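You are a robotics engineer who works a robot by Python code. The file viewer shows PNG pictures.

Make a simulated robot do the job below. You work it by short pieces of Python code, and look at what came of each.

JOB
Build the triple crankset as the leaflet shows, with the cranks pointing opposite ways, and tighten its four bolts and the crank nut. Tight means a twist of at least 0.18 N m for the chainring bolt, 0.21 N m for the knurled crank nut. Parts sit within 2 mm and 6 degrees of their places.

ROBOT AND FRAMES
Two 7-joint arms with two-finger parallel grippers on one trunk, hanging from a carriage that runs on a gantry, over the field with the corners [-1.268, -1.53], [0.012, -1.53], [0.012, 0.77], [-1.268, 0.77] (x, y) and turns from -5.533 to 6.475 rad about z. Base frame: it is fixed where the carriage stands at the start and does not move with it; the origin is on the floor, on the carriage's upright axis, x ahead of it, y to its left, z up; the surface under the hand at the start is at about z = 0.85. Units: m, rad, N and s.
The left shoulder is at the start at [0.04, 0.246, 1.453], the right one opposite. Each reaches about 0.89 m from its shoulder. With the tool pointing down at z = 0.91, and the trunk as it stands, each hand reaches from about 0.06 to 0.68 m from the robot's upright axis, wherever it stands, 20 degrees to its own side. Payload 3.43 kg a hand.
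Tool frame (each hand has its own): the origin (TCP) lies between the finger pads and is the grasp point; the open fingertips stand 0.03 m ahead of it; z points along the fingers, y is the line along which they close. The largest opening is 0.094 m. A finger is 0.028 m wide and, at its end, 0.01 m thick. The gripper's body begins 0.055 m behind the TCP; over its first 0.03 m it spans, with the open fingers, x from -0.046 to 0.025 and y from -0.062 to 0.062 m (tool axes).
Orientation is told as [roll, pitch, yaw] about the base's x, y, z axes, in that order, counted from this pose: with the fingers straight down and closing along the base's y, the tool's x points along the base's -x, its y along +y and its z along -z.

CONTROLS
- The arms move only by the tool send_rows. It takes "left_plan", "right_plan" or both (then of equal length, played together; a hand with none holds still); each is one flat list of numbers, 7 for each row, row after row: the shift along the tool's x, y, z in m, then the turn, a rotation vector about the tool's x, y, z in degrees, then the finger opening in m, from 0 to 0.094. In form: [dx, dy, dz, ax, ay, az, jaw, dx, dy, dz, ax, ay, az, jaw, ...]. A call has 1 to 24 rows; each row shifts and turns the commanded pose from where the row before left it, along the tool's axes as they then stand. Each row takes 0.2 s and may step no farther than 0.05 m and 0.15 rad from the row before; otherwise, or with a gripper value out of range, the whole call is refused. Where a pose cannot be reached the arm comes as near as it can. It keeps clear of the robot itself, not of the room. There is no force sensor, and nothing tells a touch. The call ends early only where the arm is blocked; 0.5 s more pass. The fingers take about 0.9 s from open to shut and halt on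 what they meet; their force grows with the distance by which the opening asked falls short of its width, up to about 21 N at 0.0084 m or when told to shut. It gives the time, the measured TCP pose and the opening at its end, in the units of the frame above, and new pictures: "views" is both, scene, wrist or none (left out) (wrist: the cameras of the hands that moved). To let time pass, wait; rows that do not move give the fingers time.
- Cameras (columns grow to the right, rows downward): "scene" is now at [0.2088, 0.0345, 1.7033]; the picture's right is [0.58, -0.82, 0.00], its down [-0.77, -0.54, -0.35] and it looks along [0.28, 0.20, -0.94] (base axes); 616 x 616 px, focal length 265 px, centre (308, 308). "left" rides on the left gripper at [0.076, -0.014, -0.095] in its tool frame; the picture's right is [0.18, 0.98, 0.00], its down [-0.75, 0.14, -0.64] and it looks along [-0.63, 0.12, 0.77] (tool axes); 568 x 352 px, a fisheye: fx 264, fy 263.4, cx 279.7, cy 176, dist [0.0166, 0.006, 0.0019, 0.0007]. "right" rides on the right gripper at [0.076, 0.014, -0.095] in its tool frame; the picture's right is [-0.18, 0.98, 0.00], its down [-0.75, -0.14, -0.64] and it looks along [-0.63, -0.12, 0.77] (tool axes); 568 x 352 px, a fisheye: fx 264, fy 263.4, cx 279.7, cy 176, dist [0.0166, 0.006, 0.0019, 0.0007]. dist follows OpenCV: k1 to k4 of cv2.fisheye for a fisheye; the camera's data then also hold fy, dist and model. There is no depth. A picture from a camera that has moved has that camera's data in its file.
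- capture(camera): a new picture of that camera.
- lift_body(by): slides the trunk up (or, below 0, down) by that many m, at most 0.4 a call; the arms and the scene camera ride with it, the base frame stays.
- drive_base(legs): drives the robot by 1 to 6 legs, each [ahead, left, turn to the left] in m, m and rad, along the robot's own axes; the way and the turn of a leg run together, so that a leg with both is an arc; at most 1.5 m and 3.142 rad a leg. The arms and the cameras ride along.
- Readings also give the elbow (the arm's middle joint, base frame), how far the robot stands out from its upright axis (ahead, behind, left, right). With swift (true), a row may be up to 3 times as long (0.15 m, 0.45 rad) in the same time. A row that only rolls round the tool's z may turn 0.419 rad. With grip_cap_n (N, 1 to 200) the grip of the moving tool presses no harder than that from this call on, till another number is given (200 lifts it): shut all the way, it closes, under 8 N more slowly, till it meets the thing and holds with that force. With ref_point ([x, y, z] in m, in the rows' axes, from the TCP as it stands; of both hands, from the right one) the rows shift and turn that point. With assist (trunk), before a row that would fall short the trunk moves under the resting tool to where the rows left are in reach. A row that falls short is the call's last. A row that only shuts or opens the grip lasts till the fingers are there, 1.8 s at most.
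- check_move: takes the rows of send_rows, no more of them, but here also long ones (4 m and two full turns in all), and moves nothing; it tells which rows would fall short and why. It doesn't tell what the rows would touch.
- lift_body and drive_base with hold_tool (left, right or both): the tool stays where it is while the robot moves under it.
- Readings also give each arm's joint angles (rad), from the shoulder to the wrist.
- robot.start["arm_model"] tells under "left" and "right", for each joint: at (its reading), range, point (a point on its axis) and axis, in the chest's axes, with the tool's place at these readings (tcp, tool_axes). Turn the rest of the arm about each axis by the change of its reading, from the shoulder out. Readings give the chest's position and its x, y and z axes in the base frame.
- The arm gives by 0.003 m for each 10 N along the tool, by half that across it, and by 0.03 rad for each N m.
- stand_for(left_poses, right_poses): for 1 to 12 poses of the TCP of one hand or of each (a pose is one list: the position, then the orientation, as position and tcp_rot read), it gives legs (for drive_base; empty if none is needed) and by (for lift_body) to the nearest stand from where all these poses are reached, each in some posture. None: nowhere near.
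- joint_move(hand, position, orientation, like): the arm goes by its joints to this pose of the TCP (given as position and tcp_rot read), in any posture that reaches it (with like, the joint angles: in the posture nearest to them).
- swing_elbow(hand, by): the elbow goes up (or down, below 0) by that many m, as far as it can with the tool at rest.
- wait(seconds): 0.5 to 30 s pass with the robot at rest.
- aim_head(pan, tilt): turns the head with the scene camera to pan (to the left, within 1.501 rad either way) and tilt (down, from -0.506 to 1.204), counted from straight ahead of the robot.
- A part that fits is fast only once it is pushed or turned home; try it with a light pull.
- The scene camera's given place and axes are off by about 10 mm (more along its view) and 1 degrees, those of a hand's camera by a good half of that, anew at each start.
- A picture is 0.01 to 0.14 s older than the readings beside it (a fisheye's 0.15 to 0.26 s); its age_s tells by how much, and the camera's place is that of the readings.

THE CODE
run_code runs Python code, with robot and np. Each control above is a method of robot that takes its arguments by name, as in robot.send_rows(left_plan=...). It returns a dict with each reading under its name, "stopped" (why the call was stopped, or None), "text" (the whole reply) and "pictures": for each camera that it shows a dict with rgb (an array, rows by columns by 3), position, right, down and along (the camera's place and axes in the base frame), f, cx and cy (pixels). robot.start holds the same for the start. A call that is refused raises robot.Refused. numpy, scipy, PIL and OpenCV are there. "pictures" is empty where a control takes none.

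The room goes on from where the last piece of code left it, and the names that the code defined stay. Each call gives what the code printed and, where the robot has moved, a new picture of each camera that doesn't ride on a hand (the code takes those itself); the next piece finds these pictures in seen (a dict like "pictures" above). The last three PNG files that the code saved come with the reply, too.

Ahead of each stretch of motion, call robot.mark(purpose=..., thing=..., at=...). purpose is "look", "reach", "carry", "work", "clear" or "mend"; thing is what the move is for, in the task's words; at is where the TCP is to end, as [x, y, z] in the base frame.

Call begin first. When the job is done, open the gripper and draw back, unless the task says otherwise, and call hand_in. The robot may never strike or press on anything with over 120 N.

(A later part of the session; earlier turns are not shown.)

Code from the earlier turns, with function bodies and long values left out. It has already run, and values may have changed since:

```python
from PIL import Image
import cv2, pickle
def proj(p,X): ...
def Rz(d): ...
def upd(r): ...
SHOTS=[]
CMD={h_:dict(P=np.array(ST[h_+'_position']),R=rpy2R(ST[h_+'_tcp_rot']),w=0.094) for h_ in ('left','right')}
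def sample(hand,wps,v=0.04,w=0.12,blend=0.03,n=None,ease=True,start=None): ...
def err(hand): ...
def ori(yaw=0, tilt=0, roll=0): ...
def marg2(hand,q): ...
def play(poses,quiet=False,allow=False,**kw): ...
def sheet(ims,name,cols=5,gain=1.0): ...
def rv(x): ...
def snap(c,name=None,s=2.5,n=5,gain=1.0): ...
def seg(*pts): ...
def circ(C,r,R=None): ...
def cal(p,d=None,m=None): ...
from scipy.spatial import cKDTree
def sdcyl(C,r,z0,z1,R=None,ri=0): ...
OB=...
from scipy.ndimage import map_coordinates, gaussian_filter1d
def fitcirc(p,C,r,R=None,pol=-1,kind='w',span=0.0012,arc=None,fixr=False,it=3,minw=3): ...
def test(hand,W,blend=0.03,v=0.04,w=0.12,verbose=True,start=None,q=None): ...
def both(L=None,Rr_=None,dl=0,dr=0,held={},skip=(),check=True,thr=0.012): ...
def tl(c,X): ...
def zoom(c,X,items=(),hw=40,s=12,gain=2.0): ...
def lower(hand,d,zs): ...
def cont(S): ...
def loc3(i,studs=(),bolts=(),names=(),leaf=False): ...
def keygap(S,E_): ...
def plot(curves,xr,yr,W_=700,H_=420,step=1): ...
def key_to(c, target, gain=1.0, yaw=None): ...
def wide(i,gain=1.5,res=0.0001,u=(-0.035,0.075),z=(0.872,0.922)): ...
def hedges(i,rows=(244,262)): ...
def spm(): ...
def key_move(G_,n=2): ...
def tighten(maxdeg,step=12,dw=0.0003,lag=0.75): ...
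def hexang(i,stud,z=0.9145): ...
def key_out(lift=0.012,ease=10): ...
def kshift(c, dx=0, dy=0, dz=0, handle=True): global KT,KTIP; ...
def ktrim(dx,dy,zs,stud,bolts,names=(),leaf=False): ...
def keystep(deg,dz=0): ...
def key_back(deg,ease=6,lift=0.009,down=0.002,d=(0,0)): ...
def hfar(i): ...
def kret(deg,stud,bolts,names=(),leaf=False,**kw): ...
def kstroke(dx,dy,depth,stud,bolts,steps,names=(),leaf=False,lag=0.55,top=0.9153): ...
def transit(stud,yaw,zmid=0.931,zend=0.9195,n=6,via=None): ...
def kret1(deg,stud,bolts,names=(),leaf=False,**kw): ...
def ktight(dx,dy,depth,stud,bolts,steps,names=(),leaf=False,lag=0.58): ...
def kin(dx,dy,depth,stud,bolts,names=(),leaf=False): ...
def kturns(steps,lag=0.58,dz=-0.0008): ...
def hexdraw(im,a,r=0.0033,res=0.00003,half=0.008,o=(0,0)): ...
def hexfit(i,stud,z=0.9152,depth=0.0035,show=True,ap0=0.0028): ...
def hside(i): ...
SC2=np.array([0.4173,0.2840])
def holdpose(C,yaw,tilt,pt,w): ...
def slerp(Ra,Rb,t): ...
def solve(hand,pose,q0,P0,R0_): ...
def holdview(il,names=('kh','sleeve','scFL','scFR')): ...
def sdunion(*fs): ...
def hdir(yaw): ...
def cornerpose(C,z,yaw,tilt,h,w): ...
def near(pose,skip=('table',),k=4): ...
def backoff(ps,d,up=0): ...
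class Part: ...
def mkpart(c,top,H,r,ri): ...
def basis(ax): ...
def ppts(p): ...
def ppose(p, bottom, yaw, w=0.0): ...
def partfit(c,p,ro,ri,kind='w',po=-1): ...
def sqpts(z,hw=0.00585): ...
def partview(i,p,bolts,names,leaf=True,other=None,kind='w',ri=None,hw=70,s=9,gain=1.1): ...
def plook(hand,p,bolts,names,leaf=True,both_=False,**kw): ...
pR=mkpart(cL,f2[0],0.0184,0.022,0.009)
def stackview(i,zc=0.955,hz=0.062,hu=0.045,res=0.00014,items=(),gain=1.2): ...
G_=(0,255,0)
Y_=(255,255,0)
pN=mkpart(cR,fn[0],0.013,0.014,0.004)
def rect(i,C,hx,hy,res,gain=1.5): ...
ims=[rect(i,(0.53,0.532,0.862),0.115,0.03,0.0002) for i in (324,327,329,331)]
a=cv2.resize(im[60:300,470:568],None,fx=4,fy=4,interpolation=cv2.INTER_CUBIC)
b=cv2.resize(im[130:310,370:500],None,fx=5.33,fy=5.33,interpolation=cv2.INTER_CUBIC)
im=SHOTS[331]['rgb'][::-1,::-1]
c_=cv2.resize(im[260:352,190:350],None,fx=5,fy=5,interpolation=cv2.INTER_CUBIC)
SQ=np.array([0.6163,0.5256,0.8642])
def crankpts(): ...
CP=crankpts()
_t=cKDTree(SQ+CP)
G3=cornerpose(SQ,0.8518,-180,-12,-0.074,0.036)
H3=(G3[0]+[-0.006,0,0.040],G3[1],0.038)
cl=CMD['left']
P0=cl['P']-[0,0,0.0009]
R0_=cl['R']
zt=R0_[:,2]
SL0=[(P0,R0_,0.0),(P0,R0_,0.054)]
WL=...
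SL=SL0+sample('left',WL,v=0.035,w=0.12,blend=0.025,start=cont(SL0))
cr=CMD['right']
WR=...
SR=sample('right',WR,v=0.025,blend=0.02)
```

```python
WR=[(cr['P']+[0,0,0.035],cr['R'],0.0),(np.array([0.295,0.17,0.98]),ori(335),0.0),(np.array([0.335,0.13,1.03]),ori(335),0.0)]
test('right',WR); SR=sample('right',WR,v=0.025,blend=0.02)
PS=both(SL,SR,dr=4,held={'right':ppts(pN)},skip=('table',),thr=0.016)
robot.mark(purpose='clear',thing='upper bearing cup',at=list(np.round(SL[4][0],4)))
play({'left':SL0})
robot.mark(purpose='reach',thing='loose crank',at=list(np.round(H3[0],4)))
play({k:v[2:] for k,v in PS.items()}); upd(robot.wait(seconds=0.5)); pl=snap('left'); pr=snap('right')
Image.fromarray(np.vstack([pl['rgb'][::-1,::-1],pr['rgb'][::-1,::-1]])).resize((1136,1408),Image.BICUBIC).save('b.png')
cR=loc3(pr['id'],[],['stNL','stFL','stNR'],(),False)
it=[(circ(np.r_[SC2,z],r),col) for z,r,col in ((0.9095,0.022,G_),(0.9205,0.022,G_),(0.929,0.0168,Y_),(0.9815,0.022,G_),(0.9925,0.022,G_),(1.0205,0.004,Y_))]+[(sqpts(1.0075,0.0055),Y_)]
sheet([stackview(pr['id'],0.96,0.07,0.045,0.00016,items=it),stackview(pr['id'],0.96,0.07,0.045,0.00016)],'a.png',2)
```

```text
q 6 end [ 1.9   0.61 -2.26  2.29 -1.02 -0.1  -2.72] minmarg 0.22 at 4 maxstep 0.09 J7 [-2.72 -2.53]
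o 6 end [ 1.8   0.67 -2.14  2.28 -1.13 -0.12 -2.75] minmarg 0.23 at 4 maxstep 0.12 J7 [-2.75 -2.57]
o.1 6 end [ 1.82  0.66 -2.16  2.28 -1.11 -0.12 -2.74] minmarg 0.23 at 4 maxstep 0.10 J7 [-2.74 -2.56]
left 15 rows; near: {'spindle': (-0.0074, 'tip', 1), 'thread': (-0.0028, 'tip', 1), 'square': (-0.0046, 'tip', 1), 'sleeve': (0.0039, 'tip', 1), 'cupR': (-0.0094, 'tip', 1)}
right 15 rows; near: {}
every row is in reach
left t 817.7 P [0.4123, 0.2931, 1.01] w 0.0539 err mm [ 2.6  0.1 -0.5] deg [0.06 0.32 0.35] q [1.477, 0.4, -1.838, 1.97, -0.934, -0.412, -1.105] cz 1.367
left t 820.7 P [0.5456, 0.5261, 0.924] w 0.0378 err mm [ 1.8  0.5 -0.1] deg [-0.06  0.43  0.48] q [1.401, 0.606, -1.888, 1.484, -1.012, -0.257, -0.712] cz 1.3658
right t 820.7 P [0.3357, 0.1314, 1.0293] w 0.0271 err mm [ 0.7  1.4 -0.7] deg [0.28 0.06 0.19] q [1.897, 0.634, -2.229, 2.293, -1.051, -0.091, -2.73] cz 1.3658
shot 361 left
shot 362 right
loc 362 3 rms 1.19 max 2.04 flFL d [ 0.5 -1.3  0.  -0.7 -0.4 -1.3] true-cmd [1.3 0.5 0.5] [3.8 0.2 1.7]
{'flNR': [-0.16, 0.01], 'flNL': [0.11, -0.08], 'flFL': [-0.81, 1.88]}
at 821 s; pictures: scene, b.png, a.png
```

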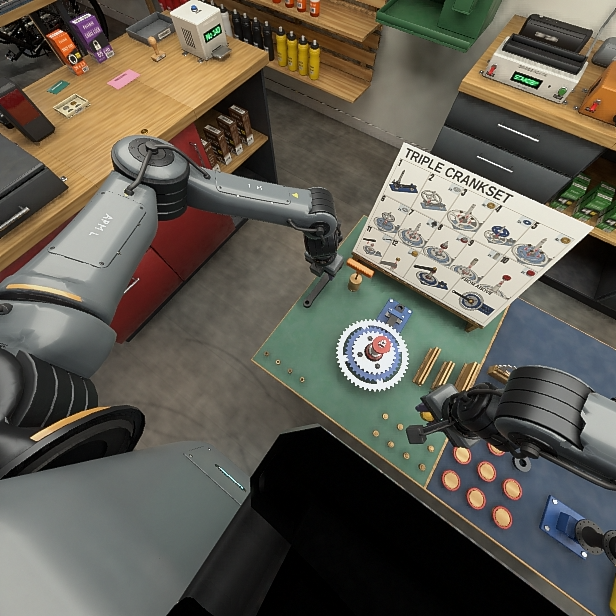

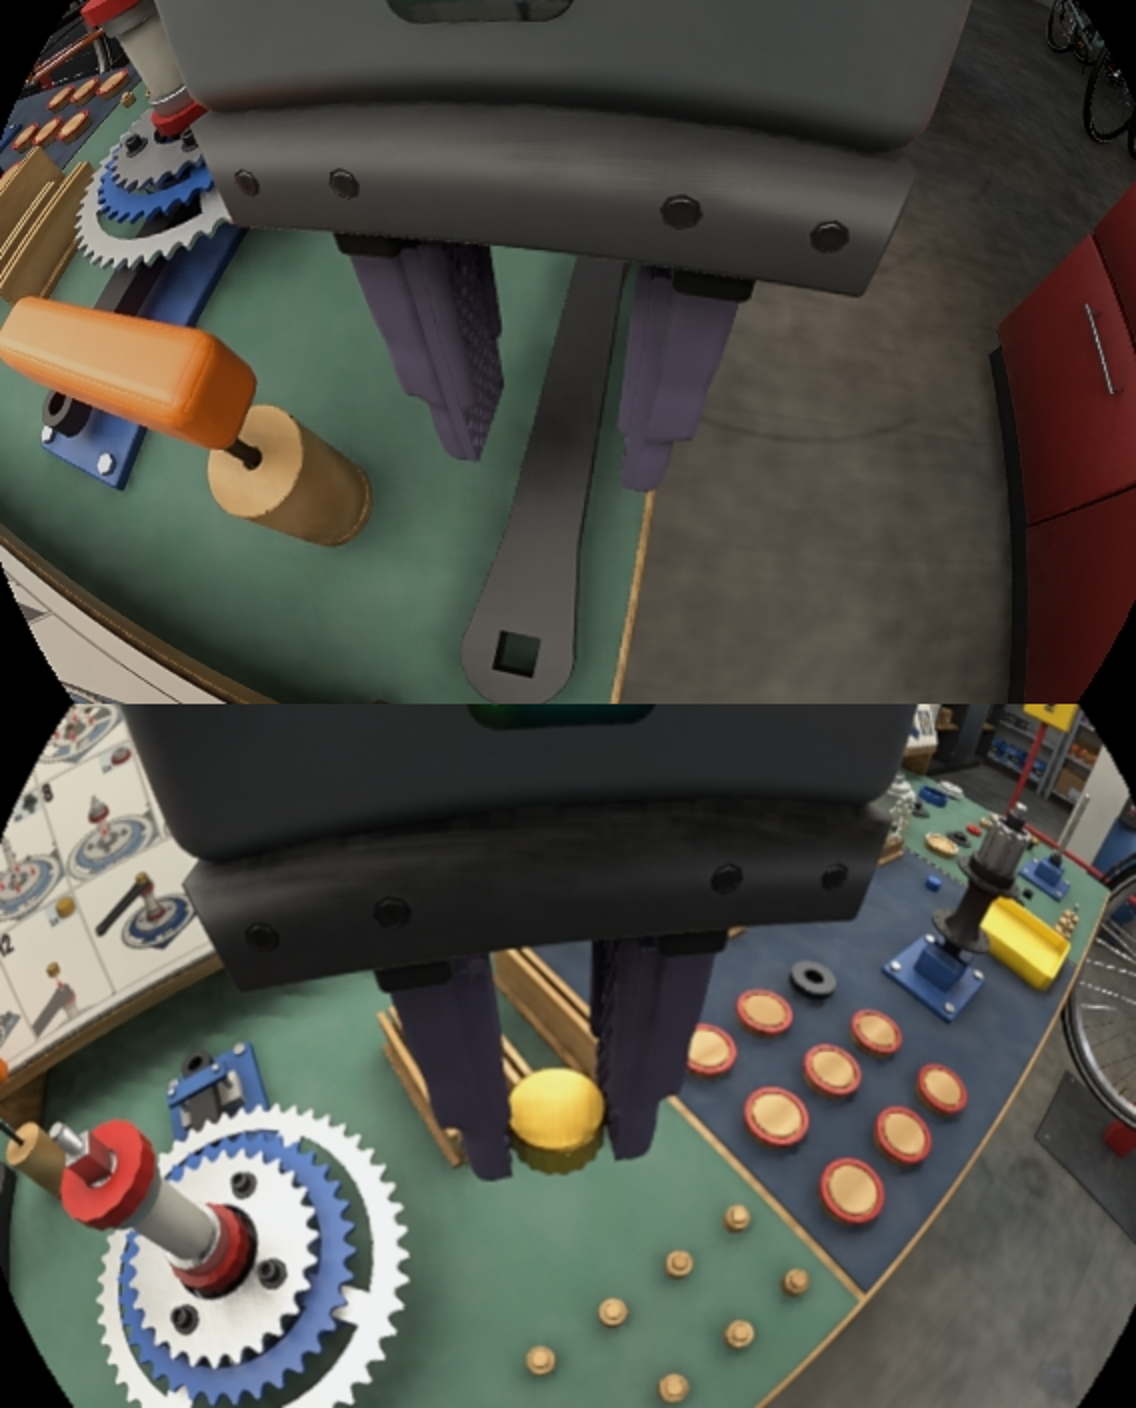

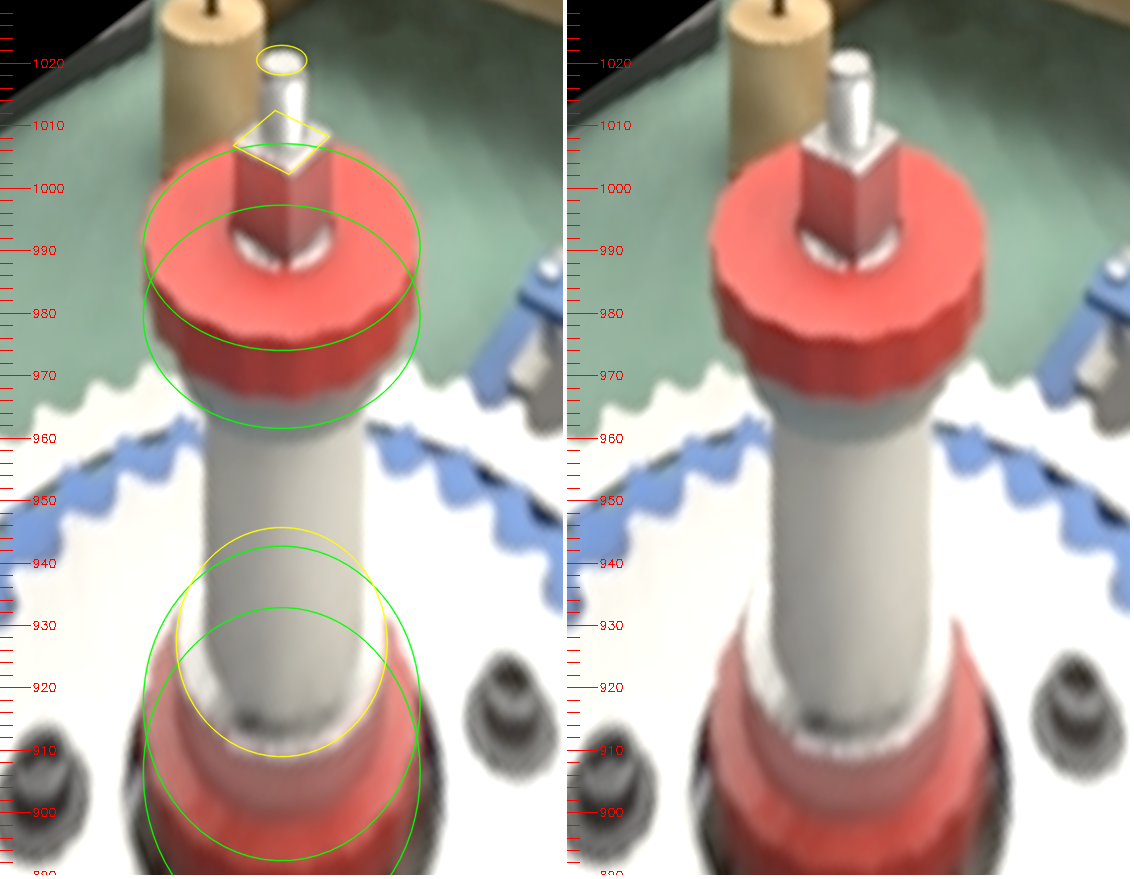

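```python
def lineedge(c,A,B,nrm,span,pol,img,n=15):
    s=np.linspace(-span,span,61); t=np.linspace(0,1,n); X=(A+(B-A)*t[:,None])[:,None,:]+np.array(nrm)*s[None,:,None]; uv=proj(c,X.reshape(-1,3))
    v=map_coordinates(img,[uv[:,1],uv[:,0]],order=3,mode='nearest').reshape(n,-1); d=gaussian_filter1d(v,2,axis=1,order=1,mode='nearest'); d=np.abs(d) if pol==0 else d*pol
    k=d[:,2:-2].argmax(1)+2; return t,s[k],d[np.arange(n),k]
def sqfit(c,C,R=np.eye(3),hw=0.0063,span=0.0012):
    img=c['rgb'][...,0].astype(np.float32); C=np.array(C,float); R=R.copy()
    for it in range(3):
        o=[];sl=[]
        for k in range(4):
            n_=R@Rz(90*k)@[1,0,0.]; t_=R@Rz(90*k)@[0,1,0.]; t,s,w=lineedge(c,C+n_*hw-t_*0.0045,C+n_*hw+t_*0.0045,n_,span,1,img)
            p=np.polyfit((t-0.5)*0.009,s,1); o.append(p[1]); sl.append(p[0])
        C=C+R@[(o[0]-o[2])/2,(o[1]-o[3])/2,0]; hw+=np.mean(o)
    return C,hw,np.round(-np.degrees(sl),1),np.round(np.array(o)*1000,2)
def armfit(c,C,R=np.eye(3),xs=((-0.105,-0.08),(-0.035,-0.008))):
    img=c['rgb'].astype(np.float32); img=img[...,1]-img[...,0]; out=[]
    for x0,x1 in xs:
        m=[]
        for sg in (1,-1):
            hw=lambda x:np.interp(x,[-0.15,-0.042,0],[0.010,0.012,0.017]); t,s,w=lineedge(c,C+R@[x0,sg*hw(x0),0],C+R@[x1,sg*hw(x1),0],R@[0,sg,0],0.003,0,img); m.append(np.median(s))
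        out.append((round((x0+x1)*500,1),'centre %.2f extra half-width %.2f'%((m[0]-m[1])*500,(m[0]+m[1])*500)))
    return out
cL=loc3(361,[],[],('scFL',),False); f=sqfit(cL,SQ,span=0.002); print(f); print(armfit(cL,f[0]))
def sqc(C,hw,R=np.eye(3)): return seg(*[np.array(C)+R@np.r_[np.array(s)*hw,0] for s in ((1,1),(1,-1),(-1,-1),(-1,1),(1,1))])
def outline(C,R=np.eye(3),z=0):
    t=np.radians(np.linspace(-97,97,30)); pts=[[-0.15,-0.010,z],[-0.042,-0.012,z]]+[[0.017*np.cos(a),0.017*np.sin(a),z] for a in t]+[[-0.042,0.012,z],[-0.15,0.010,z]]
    return seg(*[np.array(C)+R@np.array(p) for p in pts])
it=[(sqc(f[0],f[1]),G_),(sqc(f[0]-[0,0,0.0142],f[1]),Y_),(outline(f[0]),G_)]
sheet([zoom(cL,f[0]-[0.01,0,0],it,100,6.5,2.0),zoom(cL,f[0]-[0.01,0,0],[],100,6.5,2.0),zoom(cL,f[0]-[0.07,0,0],it,200,3.25,2.0),zoom(cL,f[0]-[0.07,0,0],[],200,3.25,2.0)],'a.png',2)
```

```text
loc 361 1 rms 0.27 max 0.27 scFL d [-0.8  0.2 -0.3  0.5  0.4 -0.9] true-cmd [1.1 1.2 0.5] [-1.5  5.6  6.1]
{'scFL': [-0.21, 0.17]}
(array([0.6165, 0.5243, 0.8642]), np.float64(0.006538888888888889), array([ 0.4, -0.6,  0.6, -0.8]), array([ 0.07, -0.08,  0.08, -0.07]))
[(-92.5, 'centre 0.15 extra half-width 0.15'), (-21.5, 'centre 0.20 extra half-width 0.50')]
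at 821 s; pictures: a.png
```

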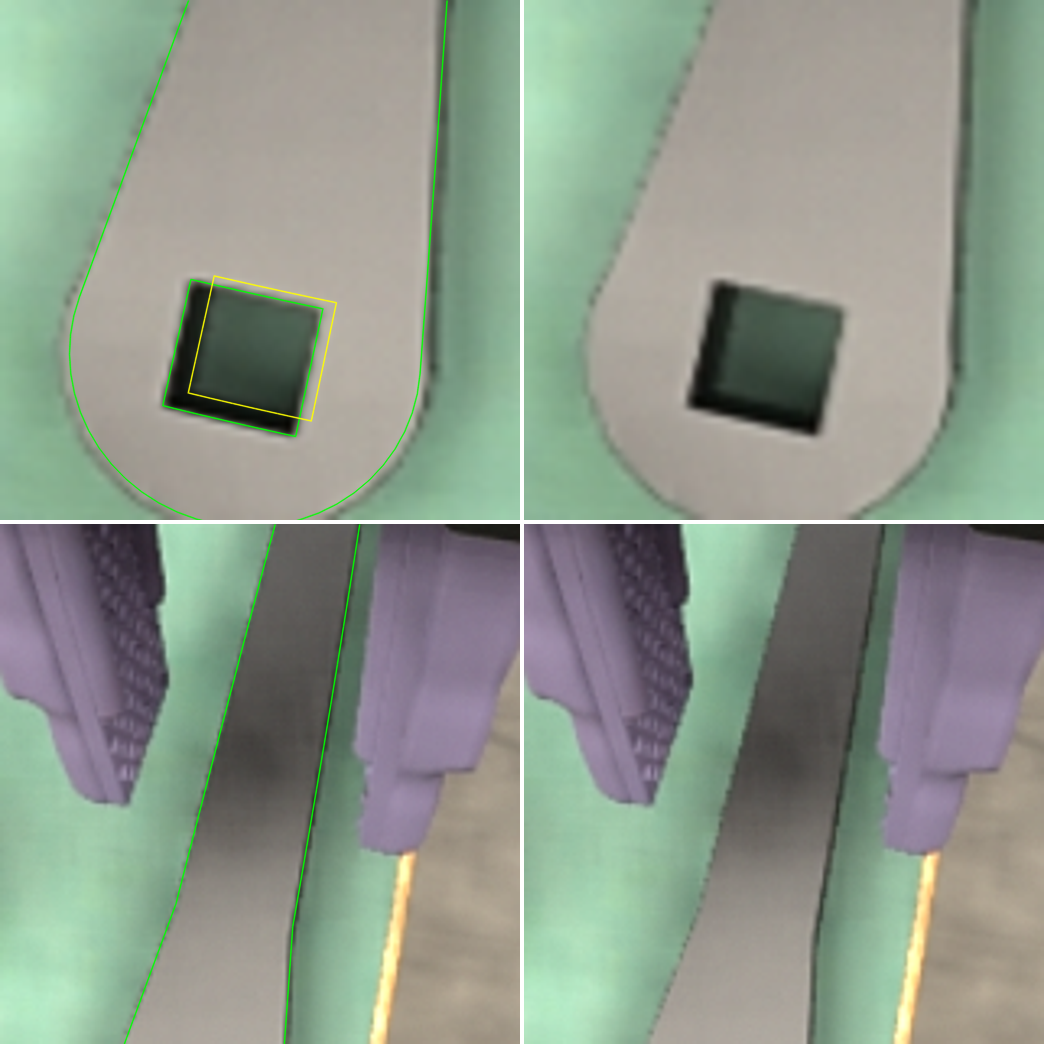

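```python
SQ=f[0].copy(); eL=np.array([0.0014,0.0009,0.0003]); G3=cornerpose(SQ,0.852,-180.4,-12,-0.074,0.034)
SL=sample('left',[(G3[0]-eL,G3[1],0.034)],n=5); both(SL,None,thr=0.014,check=False)
play({'left':SL}); upd(robot.wait(seconds=0.5)); pl=snap('left'); cL=loc3(pl['id'],[],[],('scFL',),False); f=sqfit(cL,SQ,span=0.002); print(f)
X=cL['P']+cL['R']@[-0.014,0,0.03]; print('corner',X,'hole in tool',np.round(tl(cL,f[0])*1000,2))
dy=(f[0]-cL['P'])[1]; dz=np.clip(0.8515-X[2],-0.0015,0.001); cl=CMD['left']; P=cl['P']+[0,dy*0.8,dz]
play({'left':[(P,cl['R'],0.029),(P,cl['R'],0.0)]}); upd(robot.wait(seconds=0.5)); pl=snap('left'); cL=loc3(pl['id'],[],[],('scFL',),False); f=sqfit(cL,SQ,span=0.002); print(f,armfit(cL,f[0]),'hole in tool',np.round(tl(cL,f[0])*1000,2))
it=[(sqc(f[0],f[1]),G_),(sqc(f[0]-[0,0,0.0142],f[1]),Y_),(outline(f[0]),G_)]
sheet([zoom(cL,f[0]-[0.015,0,0],it,120,5.5,2.0),zoom(cL,f[0]-[0.015,0,0],[],120,5.5,2.0),zoom(cL,f[0]-[0.07,0,0],it,200,3.3,2.0),zoom(cL,f[0]-[0.07,0,0],[],200,3.3,2.0)],'a.png',2)
```

```text
left 5 rows; near: {'crank2': (0.0033, 'tip', 5), 'table': (0.0017, 'tip', 5), 'key': (0.0132, 'rail', 5)}
left t 822.7 P [0.5493, 0.5221, 0.8838] w 0.0347 err mm [ 0.7 -1.8 -0.2] deg [0.23 0.2  0.41] q [1.332, 0.552, -1.911, 1.381, -0.935, -0.267, -0.768] cz 1.3658
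shot 363 left
loc 363 1 rms 0.18 max 0.18 scFL d [-0.3  0.3 -0.6  0.7  0.2 -0.3] true-cmd [ 0.  -1.9  0. ] [3.7 3.6 6.5]
{'scFL': [-0.18, 0.01]}
(array([0.6163, 0.5238, 0.8642]), np.float64(0.006567777777777778), array([-0.1, -0.4, -0.3,  1.1]), array([ 0.05, -0.05,  0.04, -0.05]))
corner [0.541  0.5221 0.8517] hole in tool [62.2  -1.73 33.2 ]
left t 823.9 P [0.5492, 0.5257, 0.8841] w 0.023 err mm [0.6 0.4 0.4] deg [0.23 0.2  0.41] q [1.332, 0.559, -1.911, 1.388, -0.935, -0.269, -0.768] cz 1.3658
shot 364 left
loc 364 1 rms 0.23 max 0.23 scFL d [-0.9 -0.  -0.   0.   0.1 -1.1] true-cmd [-0.9 -0.3  0.5] [4.4 3.9 6.2]
{'scFL': [-0.11, 0.2]}
(array([0.6165, 0.5249, 0.8642]), np.float64(0.006586666666666666), array([ 0.4, -0.7,  0.8,  0.4]), array([ 0.05, -0.04,  0.05, -0.05])) [(-92.5, 'centre -0.25 extra half-width 0.15'), (-21.5, 'centre 0.10 extra half-width 0.40')] hole in tool [63.27  0.07 33.66]
at 824 s; pictures: scene, a.png
```

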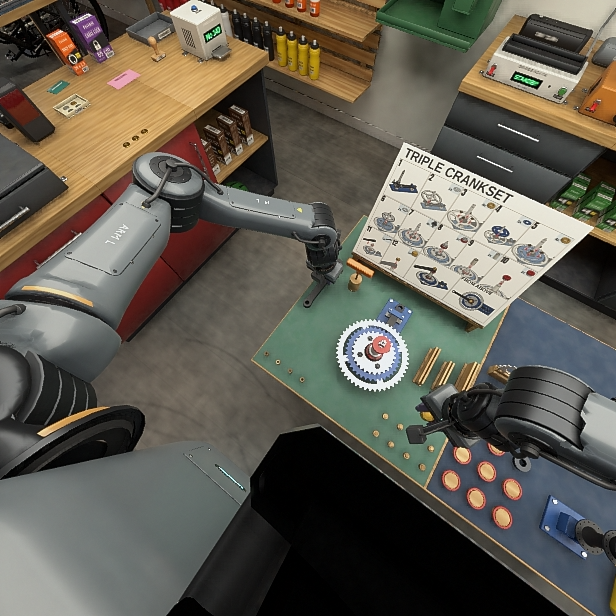

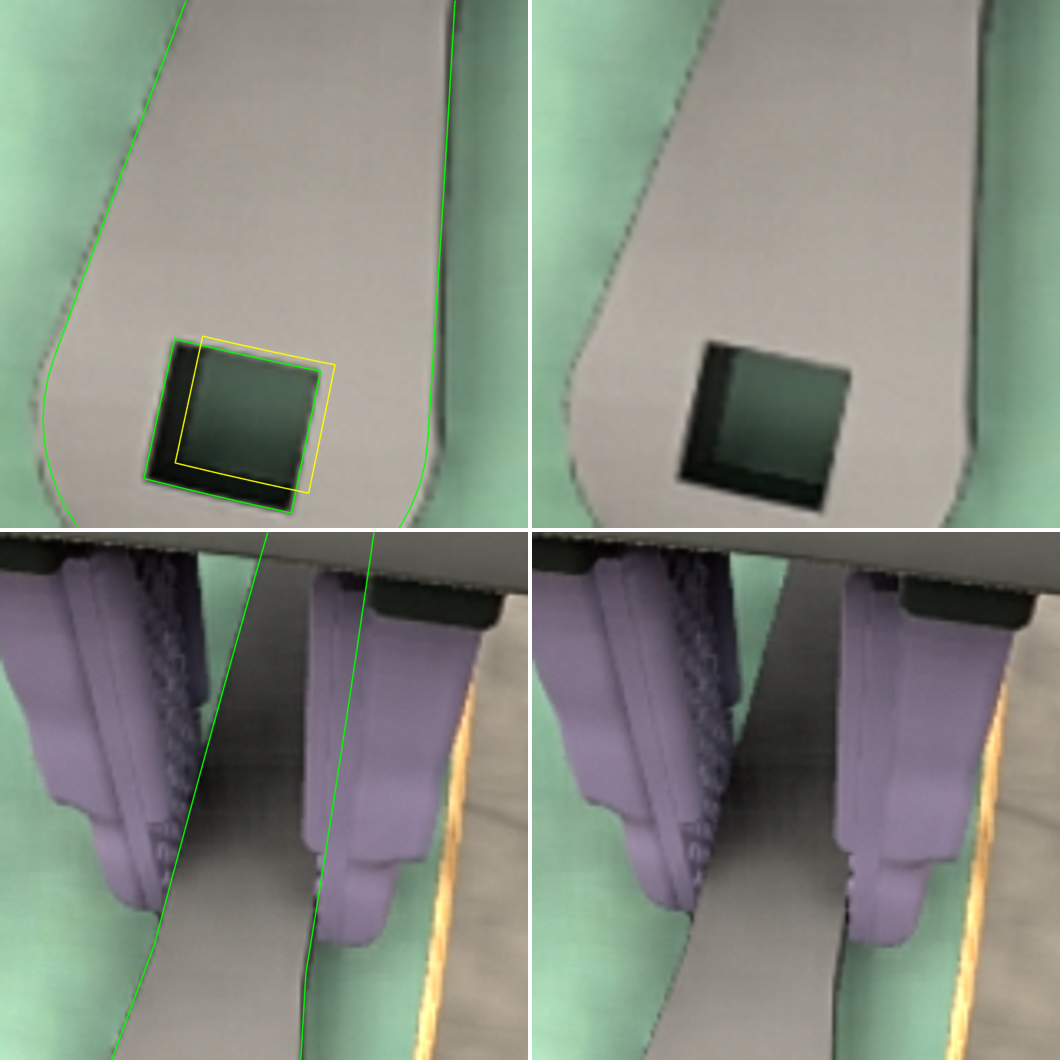

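```python
pK=Part(); pK.top=tl(cL,f[0]); pK.R=cL['R'].T.copy(); pK.ax=pK.R[:,2]; pK.H=0.0142
KP=pK.top+CP@pK.R.T
def kpose(bottom,dyaw=0,Rfix=np.eye(3)):
    R=Rfix@Rz(dyaw)@pK.R.T; return (np.array(bottom,float)-R@(pK.top-pK.ax*pK.H),R,0.0)
cl=CMD['left']; eL=np.array([0.003,-0.002,0.0])
robot.mark(purpose='carry',thing='loose crank',at=list(np.round(kpose(np.r_[SC2,1.028]-eL)[0],4)))
play({'left':lower('left',(-0.001,0),[0.004,0.014])}); upd(robot.wait(seconds=0.5)); pl=snap('left'); c=cal(pl['id'])
def kcheck(c):
    Rk=c['R']@pK.R; T=c['P']+c['R']@pK.top; f=sqfit(c,T,Rk,0.00655,0.0012); print('hole - model (crank axes)',np.round(Rk.T@(f[0]-T)*1000,2),'hw %.2f'%(f[1]*1000),f[2]); return f,Rk,T
f,Rk,T=kcheck(c)
it=[(sqc(T,0.00655,Rk),G_),(sqc(T-Rk[:,2]*0.0142,0.00655,Rk),Y_),(outline(T,Rk),G_)]
sheet([zoom(c,T-[0.015,0,0],it,120,5.5,2.0),zoom(c,T-[0.07,0,0],it,200,3.3,2.0)],'a.png',2)
```

```text
left t 825.3 P [0.5492, 0.5258, 0.8976] w 0.0229 err mm [ 1.6  0.5 -0.1] deg [0.23 0.2  0.41] q [1.353, 0.574, -1.901, 1.417, -0.96, -0.269, -0.756] cz 1.3657
shot 365 left
hole - model (crank axes) [ 0.01 -0.02 -0.  ] hw 6.56 [ 0.3 -0.3  0.3  0.4]
at 826 s; pictures: scene, a.png
```

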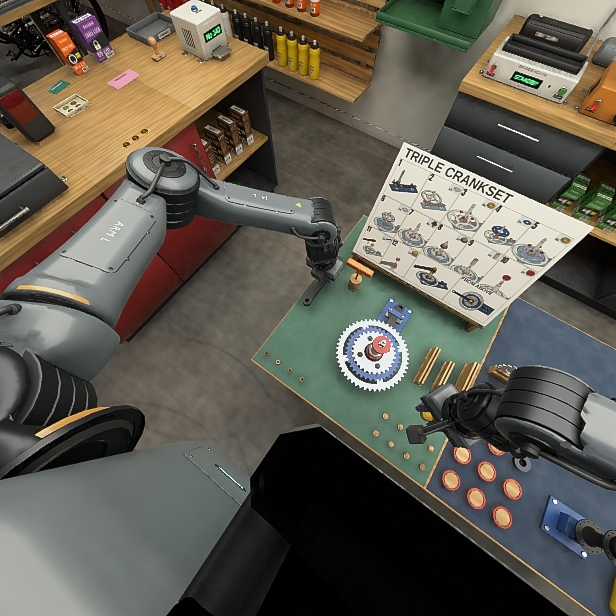

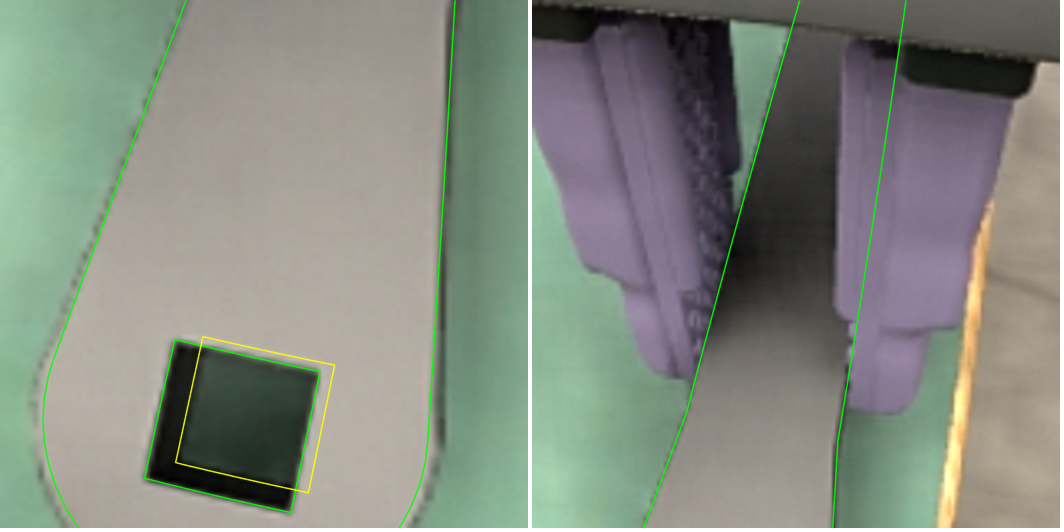

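```python
OB.pop('crank2'); Rf=rv(-np.array([0.002,0.004,0.006])); eL=np.array([0.003,-0.002,0.0])
WL=[kpose((0.585,0.528,0.93),0,Rf),kpose((0.54,0.50,0.995),0,Rf),kpose(np.r_[0.445,0.335,1.037]-eL,0,Rf),kpose(np.r_[SC2,1.037]-eL,0,Rf),kpose(np.r_[SC2,1.029]-eL,0,Rf)]
Q=test('left',WL); SL=sample('left',WL,v=0.028,blend=0.02)
PS=both(SL,None,held={'left':KP},thr=0.03)
if min(marg2('left',q).min() for q in Q[1])>0.1:
    play(PS); upd(robot.wait(seconds=0.5)); pl=snap('left'); pr=snap('right')
    Image.fromarray(np.vstack([pl['rgb'][::-1,::-1],pr['rgb'][::-1,::-1]])).resize((1136,1408),Image.BICUBIC).save('b.png')
```

```text
q 12 end [ 1.57  0.08 -1.72  2.01 -1.51 -0.26  0.37] minmarg -0.05 at 10 maxstep 0.13 J7 [-0.72  0.37]
o 12 end [ 1.85 -0.   -1.97  2.05 -1.18 -0.11  0.44] minmarg 0.18 at 11 maxstep 0.14 J7 [-0.7   0.44]
o.1 12 end [ 1.87 -0.01 -1.99  2.05 -1.16 -0.11  0.45] minmarg 0.17 at 11 maxstep 0.14 J7 [-0.7   0.45]
left 16 rows; near: {'table': (0.018, 'held', 1), 'legL': (0.0213, 'held', 1), 'key': (0.0166, 'rail', 1), 'leafbase': (0.0272, 'held', 1), 'thread': (0.0095, 'held', 16), 'square': (0.0229, 'held', 16)}
every row is in reach
left t 829.3 P [0.347, 0.2845, 1.0638] w 0.0229 err mm [ 1.6 -2.   0.8] deg [0.09 0.2  0.4 ] q [1.859, -0.009, -1.967, 2.039, -1.18, -0.101, 0.436] cz 1.37
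shot 366 left
shot 367 right
at 830 s; pictures: scene, b.png
```

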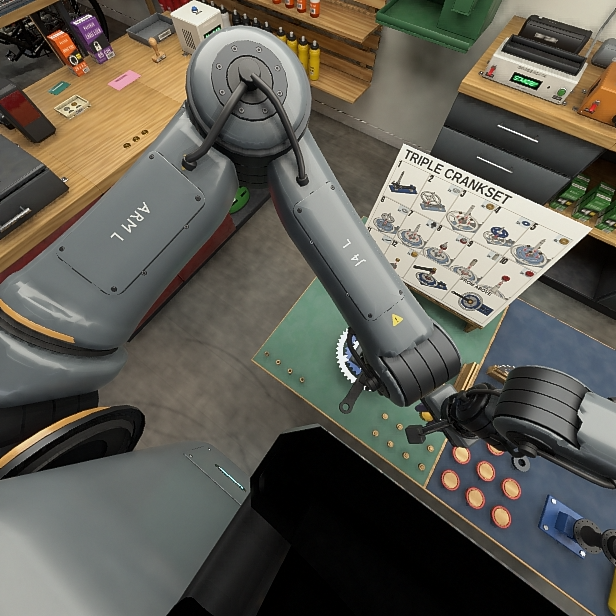

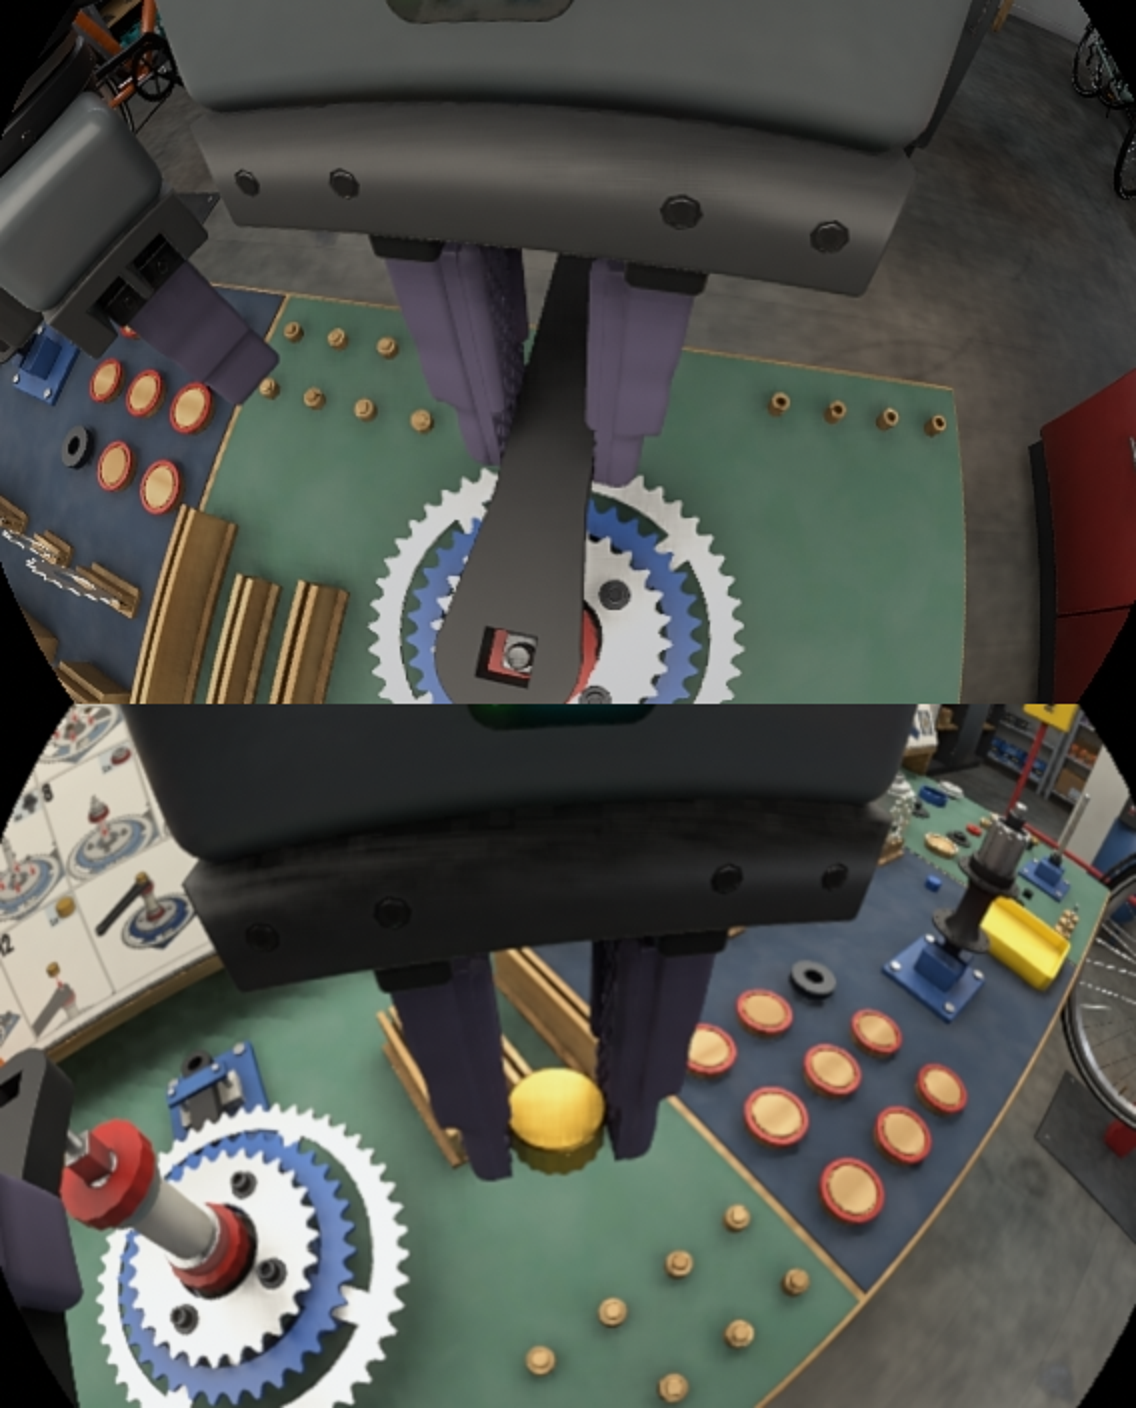

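```python
def kview(i,ir=None):
    c=loc3(i,[],['stNL'],(),False); Rk=c['R']@pK.R; T=c['P']+c['R']@pK.top; B=T-Rk[:,2]*pK.H
    ft=fitcirc(c,np.r_[SC2,1.0203],0.0033,None,-1,'w',0.0008,fixr=True)
    print('thread seen - map',np.round((ft[0][:2]-SC2)*1000,2),'rms %.2f'%(ft[2]*1000))
    d=np.r_[ft[0][:2]-B[:2],B[2]]; print('spindle - hole bottom: seen',np.round(d[:2]*1000,2),'map',np.round((SC2-B[:2])*1000,2),'bottom z %.4f'%B[2],'lean',np.round(np.degrees(Rk[:2,2]),2),'yaw %.2f'%np.degrees(np.arctan2(Rk[1,0],Rk[0,0])),'w',SHOTS[i]['w'])
    o=np.r_[ft[0][:2]-SC2,0]
    it=[(sqc(T,0.00655,Rk),G_),(sqc(B,0.00655,Rk),Y_),(circ(ft[0],0.0033),(255,0,0)),(sqpts(1.0075,0.0055)+o,(255,0,255))]
    ims=[zoom(c,T-[0.002,0,0],it,55,11,1.5),zoom(c,T-[0.002,0,0],[],55,11,1.5)]
    sheet(ims,'a.png',2)
    if ir is not None:
        loc3(ir,[],['stNL','stNR'],(),False); it2=[(outline(T,Rk),G_),(outline(B,Rk),Y_),(sqc(T,0.00655,Rk),G_)]
        sheet([stackview(ir,1.0,0.04,0.045,0.00016,items=it2),stackview(ir,1.0,0.04,0.045,0.00016)],'b.png',2)
    return c,d
c,d=kview(366,367)
```

```text
loc 366 1 rms 0.07 max 0.07 flNL d [ 0.6 -0.3 -0.  -0.3 -0.5 -0.2] true-cmd [ 1.5 -2.4  1.1] [0.2 3.5 6.6]
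{'flNL': [0.05, -0.06]}
thread seen - map [ 0.64 -0.12] rms 0.16
spindle - hole bottom: seen [ 2.24 -0.19] map [ 1.6  -0.07] bottom z 1.0299 lean [-0.03  0.1 ] yaw 0.04 w 0.0229
loc 367 2 rms 0.15 max 0.21 flNR d [ 0.5 -1.2 -0.1 -0.8 -0.3 -0.8] true-cmd [1.3 0.6 0.3] [3.7 0.3 2.2]
{'flNR': [-0.18, 0.11], 'flNL': [0.05, 0.02]}
at 830 s; pictures: a.png, b.png
```

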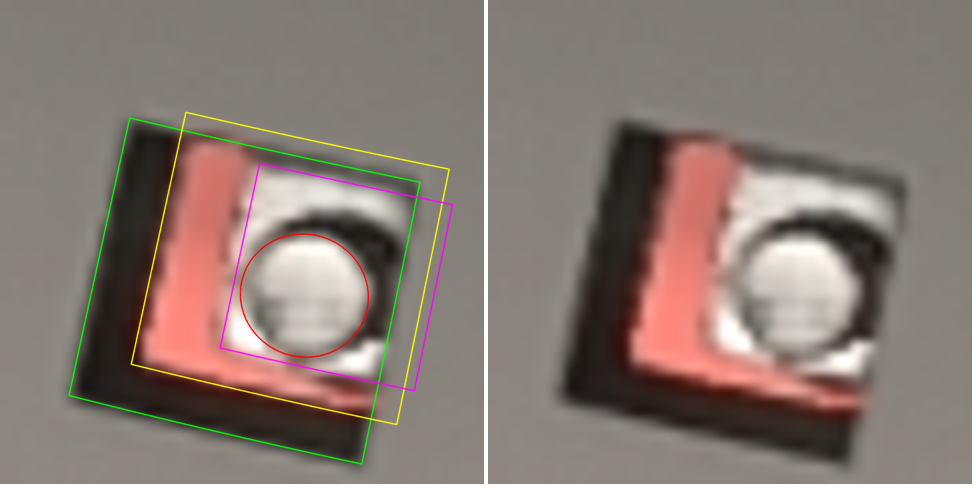

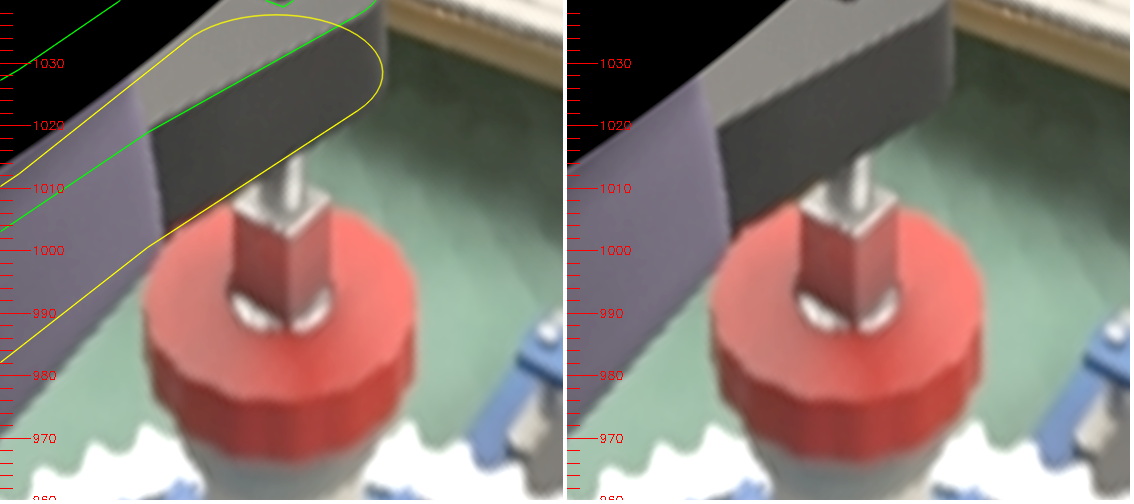

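```python
def klook(both_=False):
    upd(robot.wait(seconds=0.5)); a=snap('left'); b=snap('right') if both_ else None; return kview(a['id'],b and b['id'])
play({'left':lower('left',(0.0015,-0.0002),[-0.003,-0.009,-0.016,-0.0195])}); c,d=klook()
```

```text
left t 830.9 P [0.3504, 0.283, 1.0425] w 0.0229 err mm [ 3.5 -3.3 -1. ] deg [0.09 0.2  0.4 ] q [1.817, -0.021, -2.004, 2.005, -1.161, -0.14, 0.412] cz 1.3699
shot 368 left
loc 368 1 rms 0.04 max 0.04 flNL d [ 0.3  0.2 -0.   0.2 -0.3 -0. ] true-cmd [ 3.1 -3.  -0.6] [1.5 3.1 6.2]
{'flNL': [-0.02, -0.04]}
thread seen - map [ 0.31 -0.24] rms 0.19
spindle - hole bottom: seen [-1.22  0.51] map [-1.53  0.74] bottom z 1.0087 lean [-0.05  0.03] yaw 0.01 w 0.0229
at 831 s; pictures: scene, a.png
```

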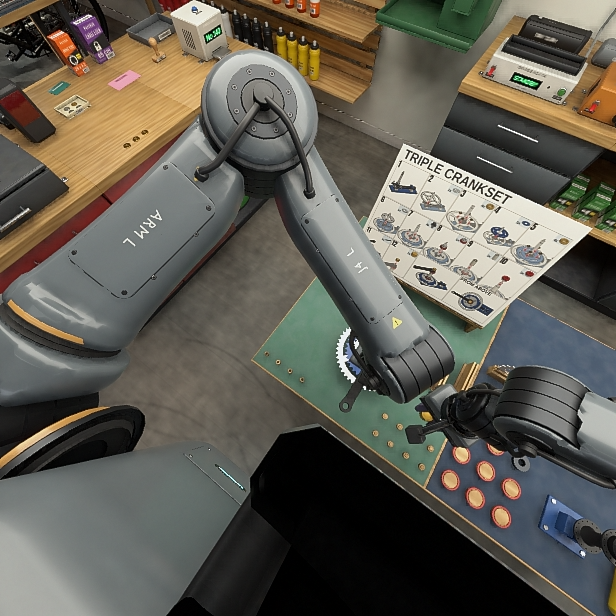

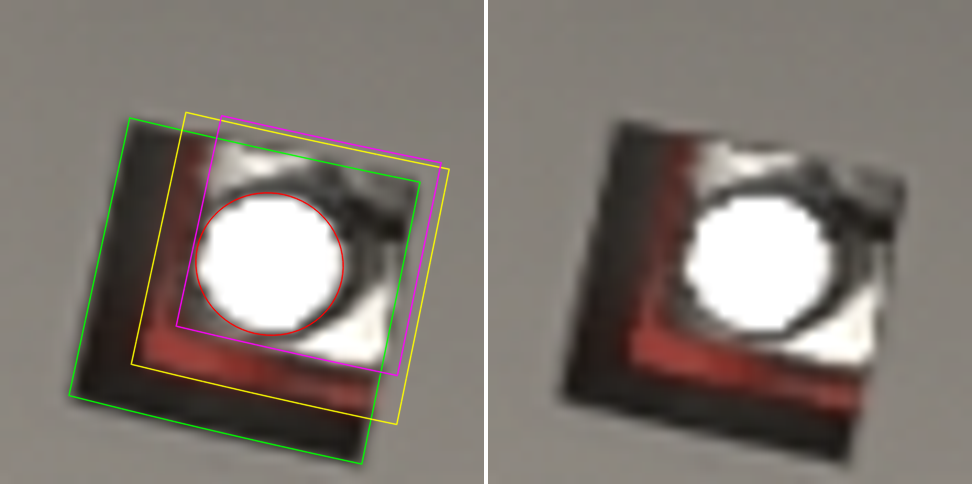

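```python
play({'left':lower('left',(-0.0009,0.0004),[0.0])}); c,d=klook()
```

```text
left t 831.9 P [0.3483, 0.2847, 1.0442] w 0.0229 err mm [ 2.3 -2.   0.7] deg [0.09 0.2  0.4 ] q [1.819, -0.021, -2.002, 2.012, -1.161, -0.14, 0.419] cz 1.3699
shot 369 left
loc 369 1 rms 0.06 max 0.06 flNL d [ 0.5 -0.3 -0.  -0.2 -0.4 -0.2] true-cmd [ 2.7 -2.8 -0.3] [0.  2.8 6.2]
{'flNL': [0.04, -0.05]}
thread seen - map [0.36 0.09] rms 0.18
spindle - hole bottom: seen [0.12 0.3 ] map [-0.24  0.21] bottom z 1.0090 lean [-0.07  0.11] yaw 0.01 w 0.0229
at 832 s; pictures: scene, a.png
```

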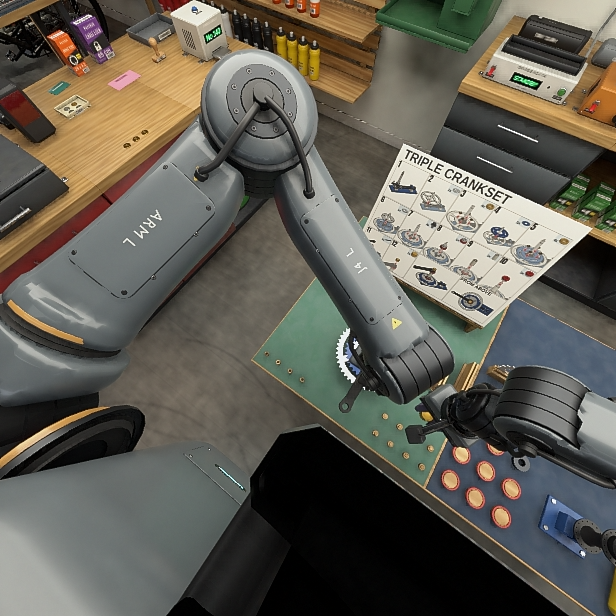

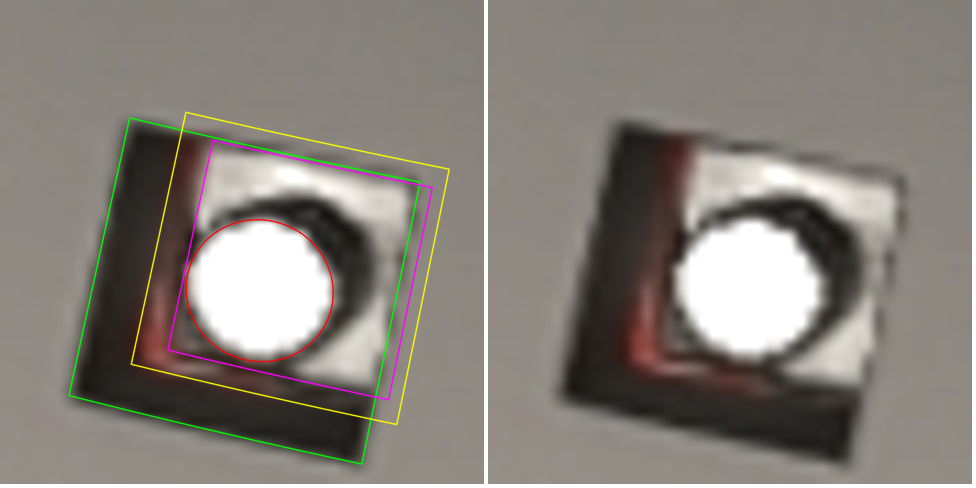

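```python
robot.mark(purpose='carry',thing='loose crank',at=list(np.round(CMD['left']['P']-[0,0,0.016],4)))
play({'left':lower('left',(0,0),[-0.002,-0.005])}); c,d=klook(); f,Rk,T=kcheck(c)
```

```text
left t 833.1 P [0.3484, 0.2843, 1.04] w 0.0229 err mm [ 2.4 -2.4  1.5] deg [0.09 0.2  0.4 ] q [1.812, -0.026, -2.007, 2.004, -1.159, -0.147, 0.415] cz 1.3699
shot 370 left
loc 370 1 rms 0.10 max 0.10 flNL d [ 0.5 -0.8 -0.1 -0.6 -0.3 -0.2] true-cmd [ 3.1 -3.3  0.8] [0.9 3.5 6.3]
{'flNL': [0.09, -0.04]}
thread seen - map [0.27 0.1 ] rms 0.18
spindle - hole bottom: seen [-0.36  0.78] map [-0.63  0.68] bottom z 1.0050 lean [-0.03  0.06] yaw 0.02 w 0.0229
hole - model (crank axes) [ 0.35 -0.18  0.  ] hw 6.41 [ 0.3 -0.5 -8.7 -0.1]
at 834 s; pictures: scene, a.png
```

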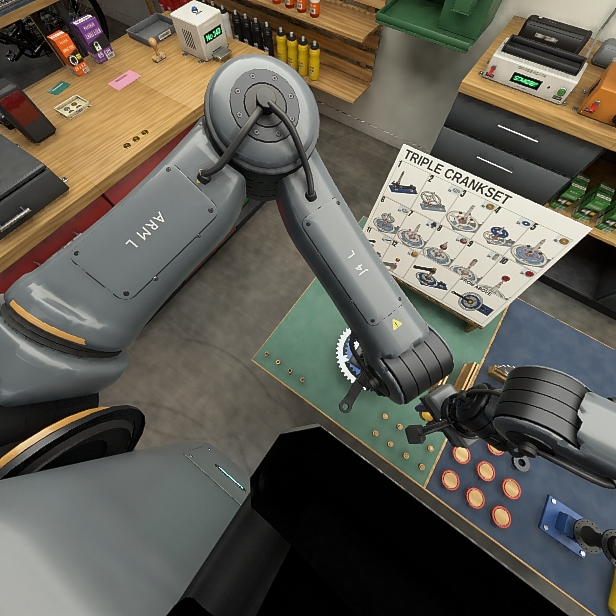

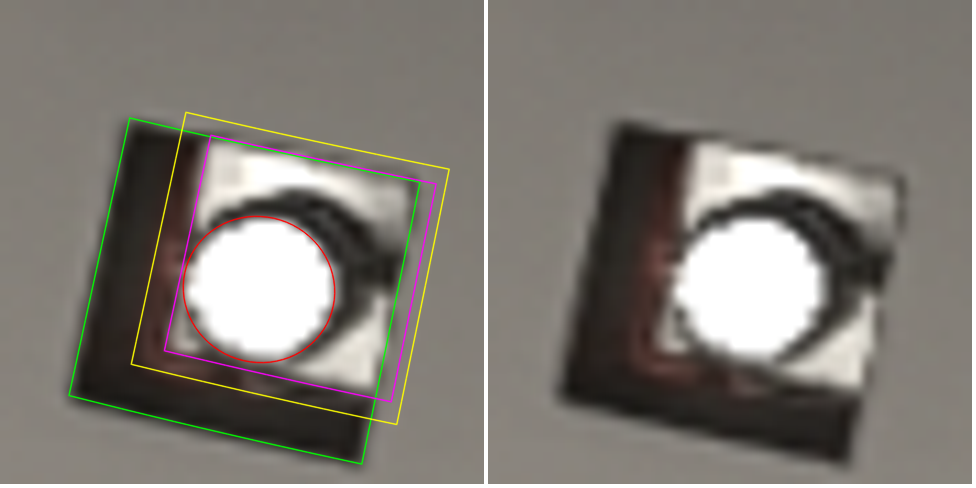

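```python
play({'left':lower('left',(-0.00025,0.0005),[-0.001,-0.004,-0.007])}); c,d=klook(True)
```

```text
left t 834.7 P [0.3492, 0.2858, 1.0324] w 0.0229 err mm [ 3.5 -1.4  0.9] deg [0.09 0.2  0.4 ] q [1.796, -0.028, -2.021, 1.997, -1.15, -0.162, 0.408] cz 1.3699
shot 371 left
shot 372 right
loc 371 1 rms 0.14 max 0.14 flNL d [-0.2 -1.3 -0.  -0.9  0.1 -0.3] true-cmd [ 3.3 -3.1  1.3] [0.5 3.2 5.6]
{'flNL': [0.13, 0.04]}
thread seen - map [ 0.4  -0.23] rms 0.16
spindle - hole bottom: seen [-0.12 -0.26] map [-0.53 -0.02] bottom z 0.9986 lean [-0.05  0.09] yaw -0.02 w 0.0229
loc 372 2 rms 0.16 max 0.22 flNR d [ 0.5 -1.2 -0.1 -0.7 -0.3 -0.8] true-cmd [1.3 0.6 0.4] [3.8 0.2 2.1]
{'flNR': [-0.2, 0.1], 'flNL': [0.06, 0.02]}
at 835 s; pictures: scene, a.png, b.png
```

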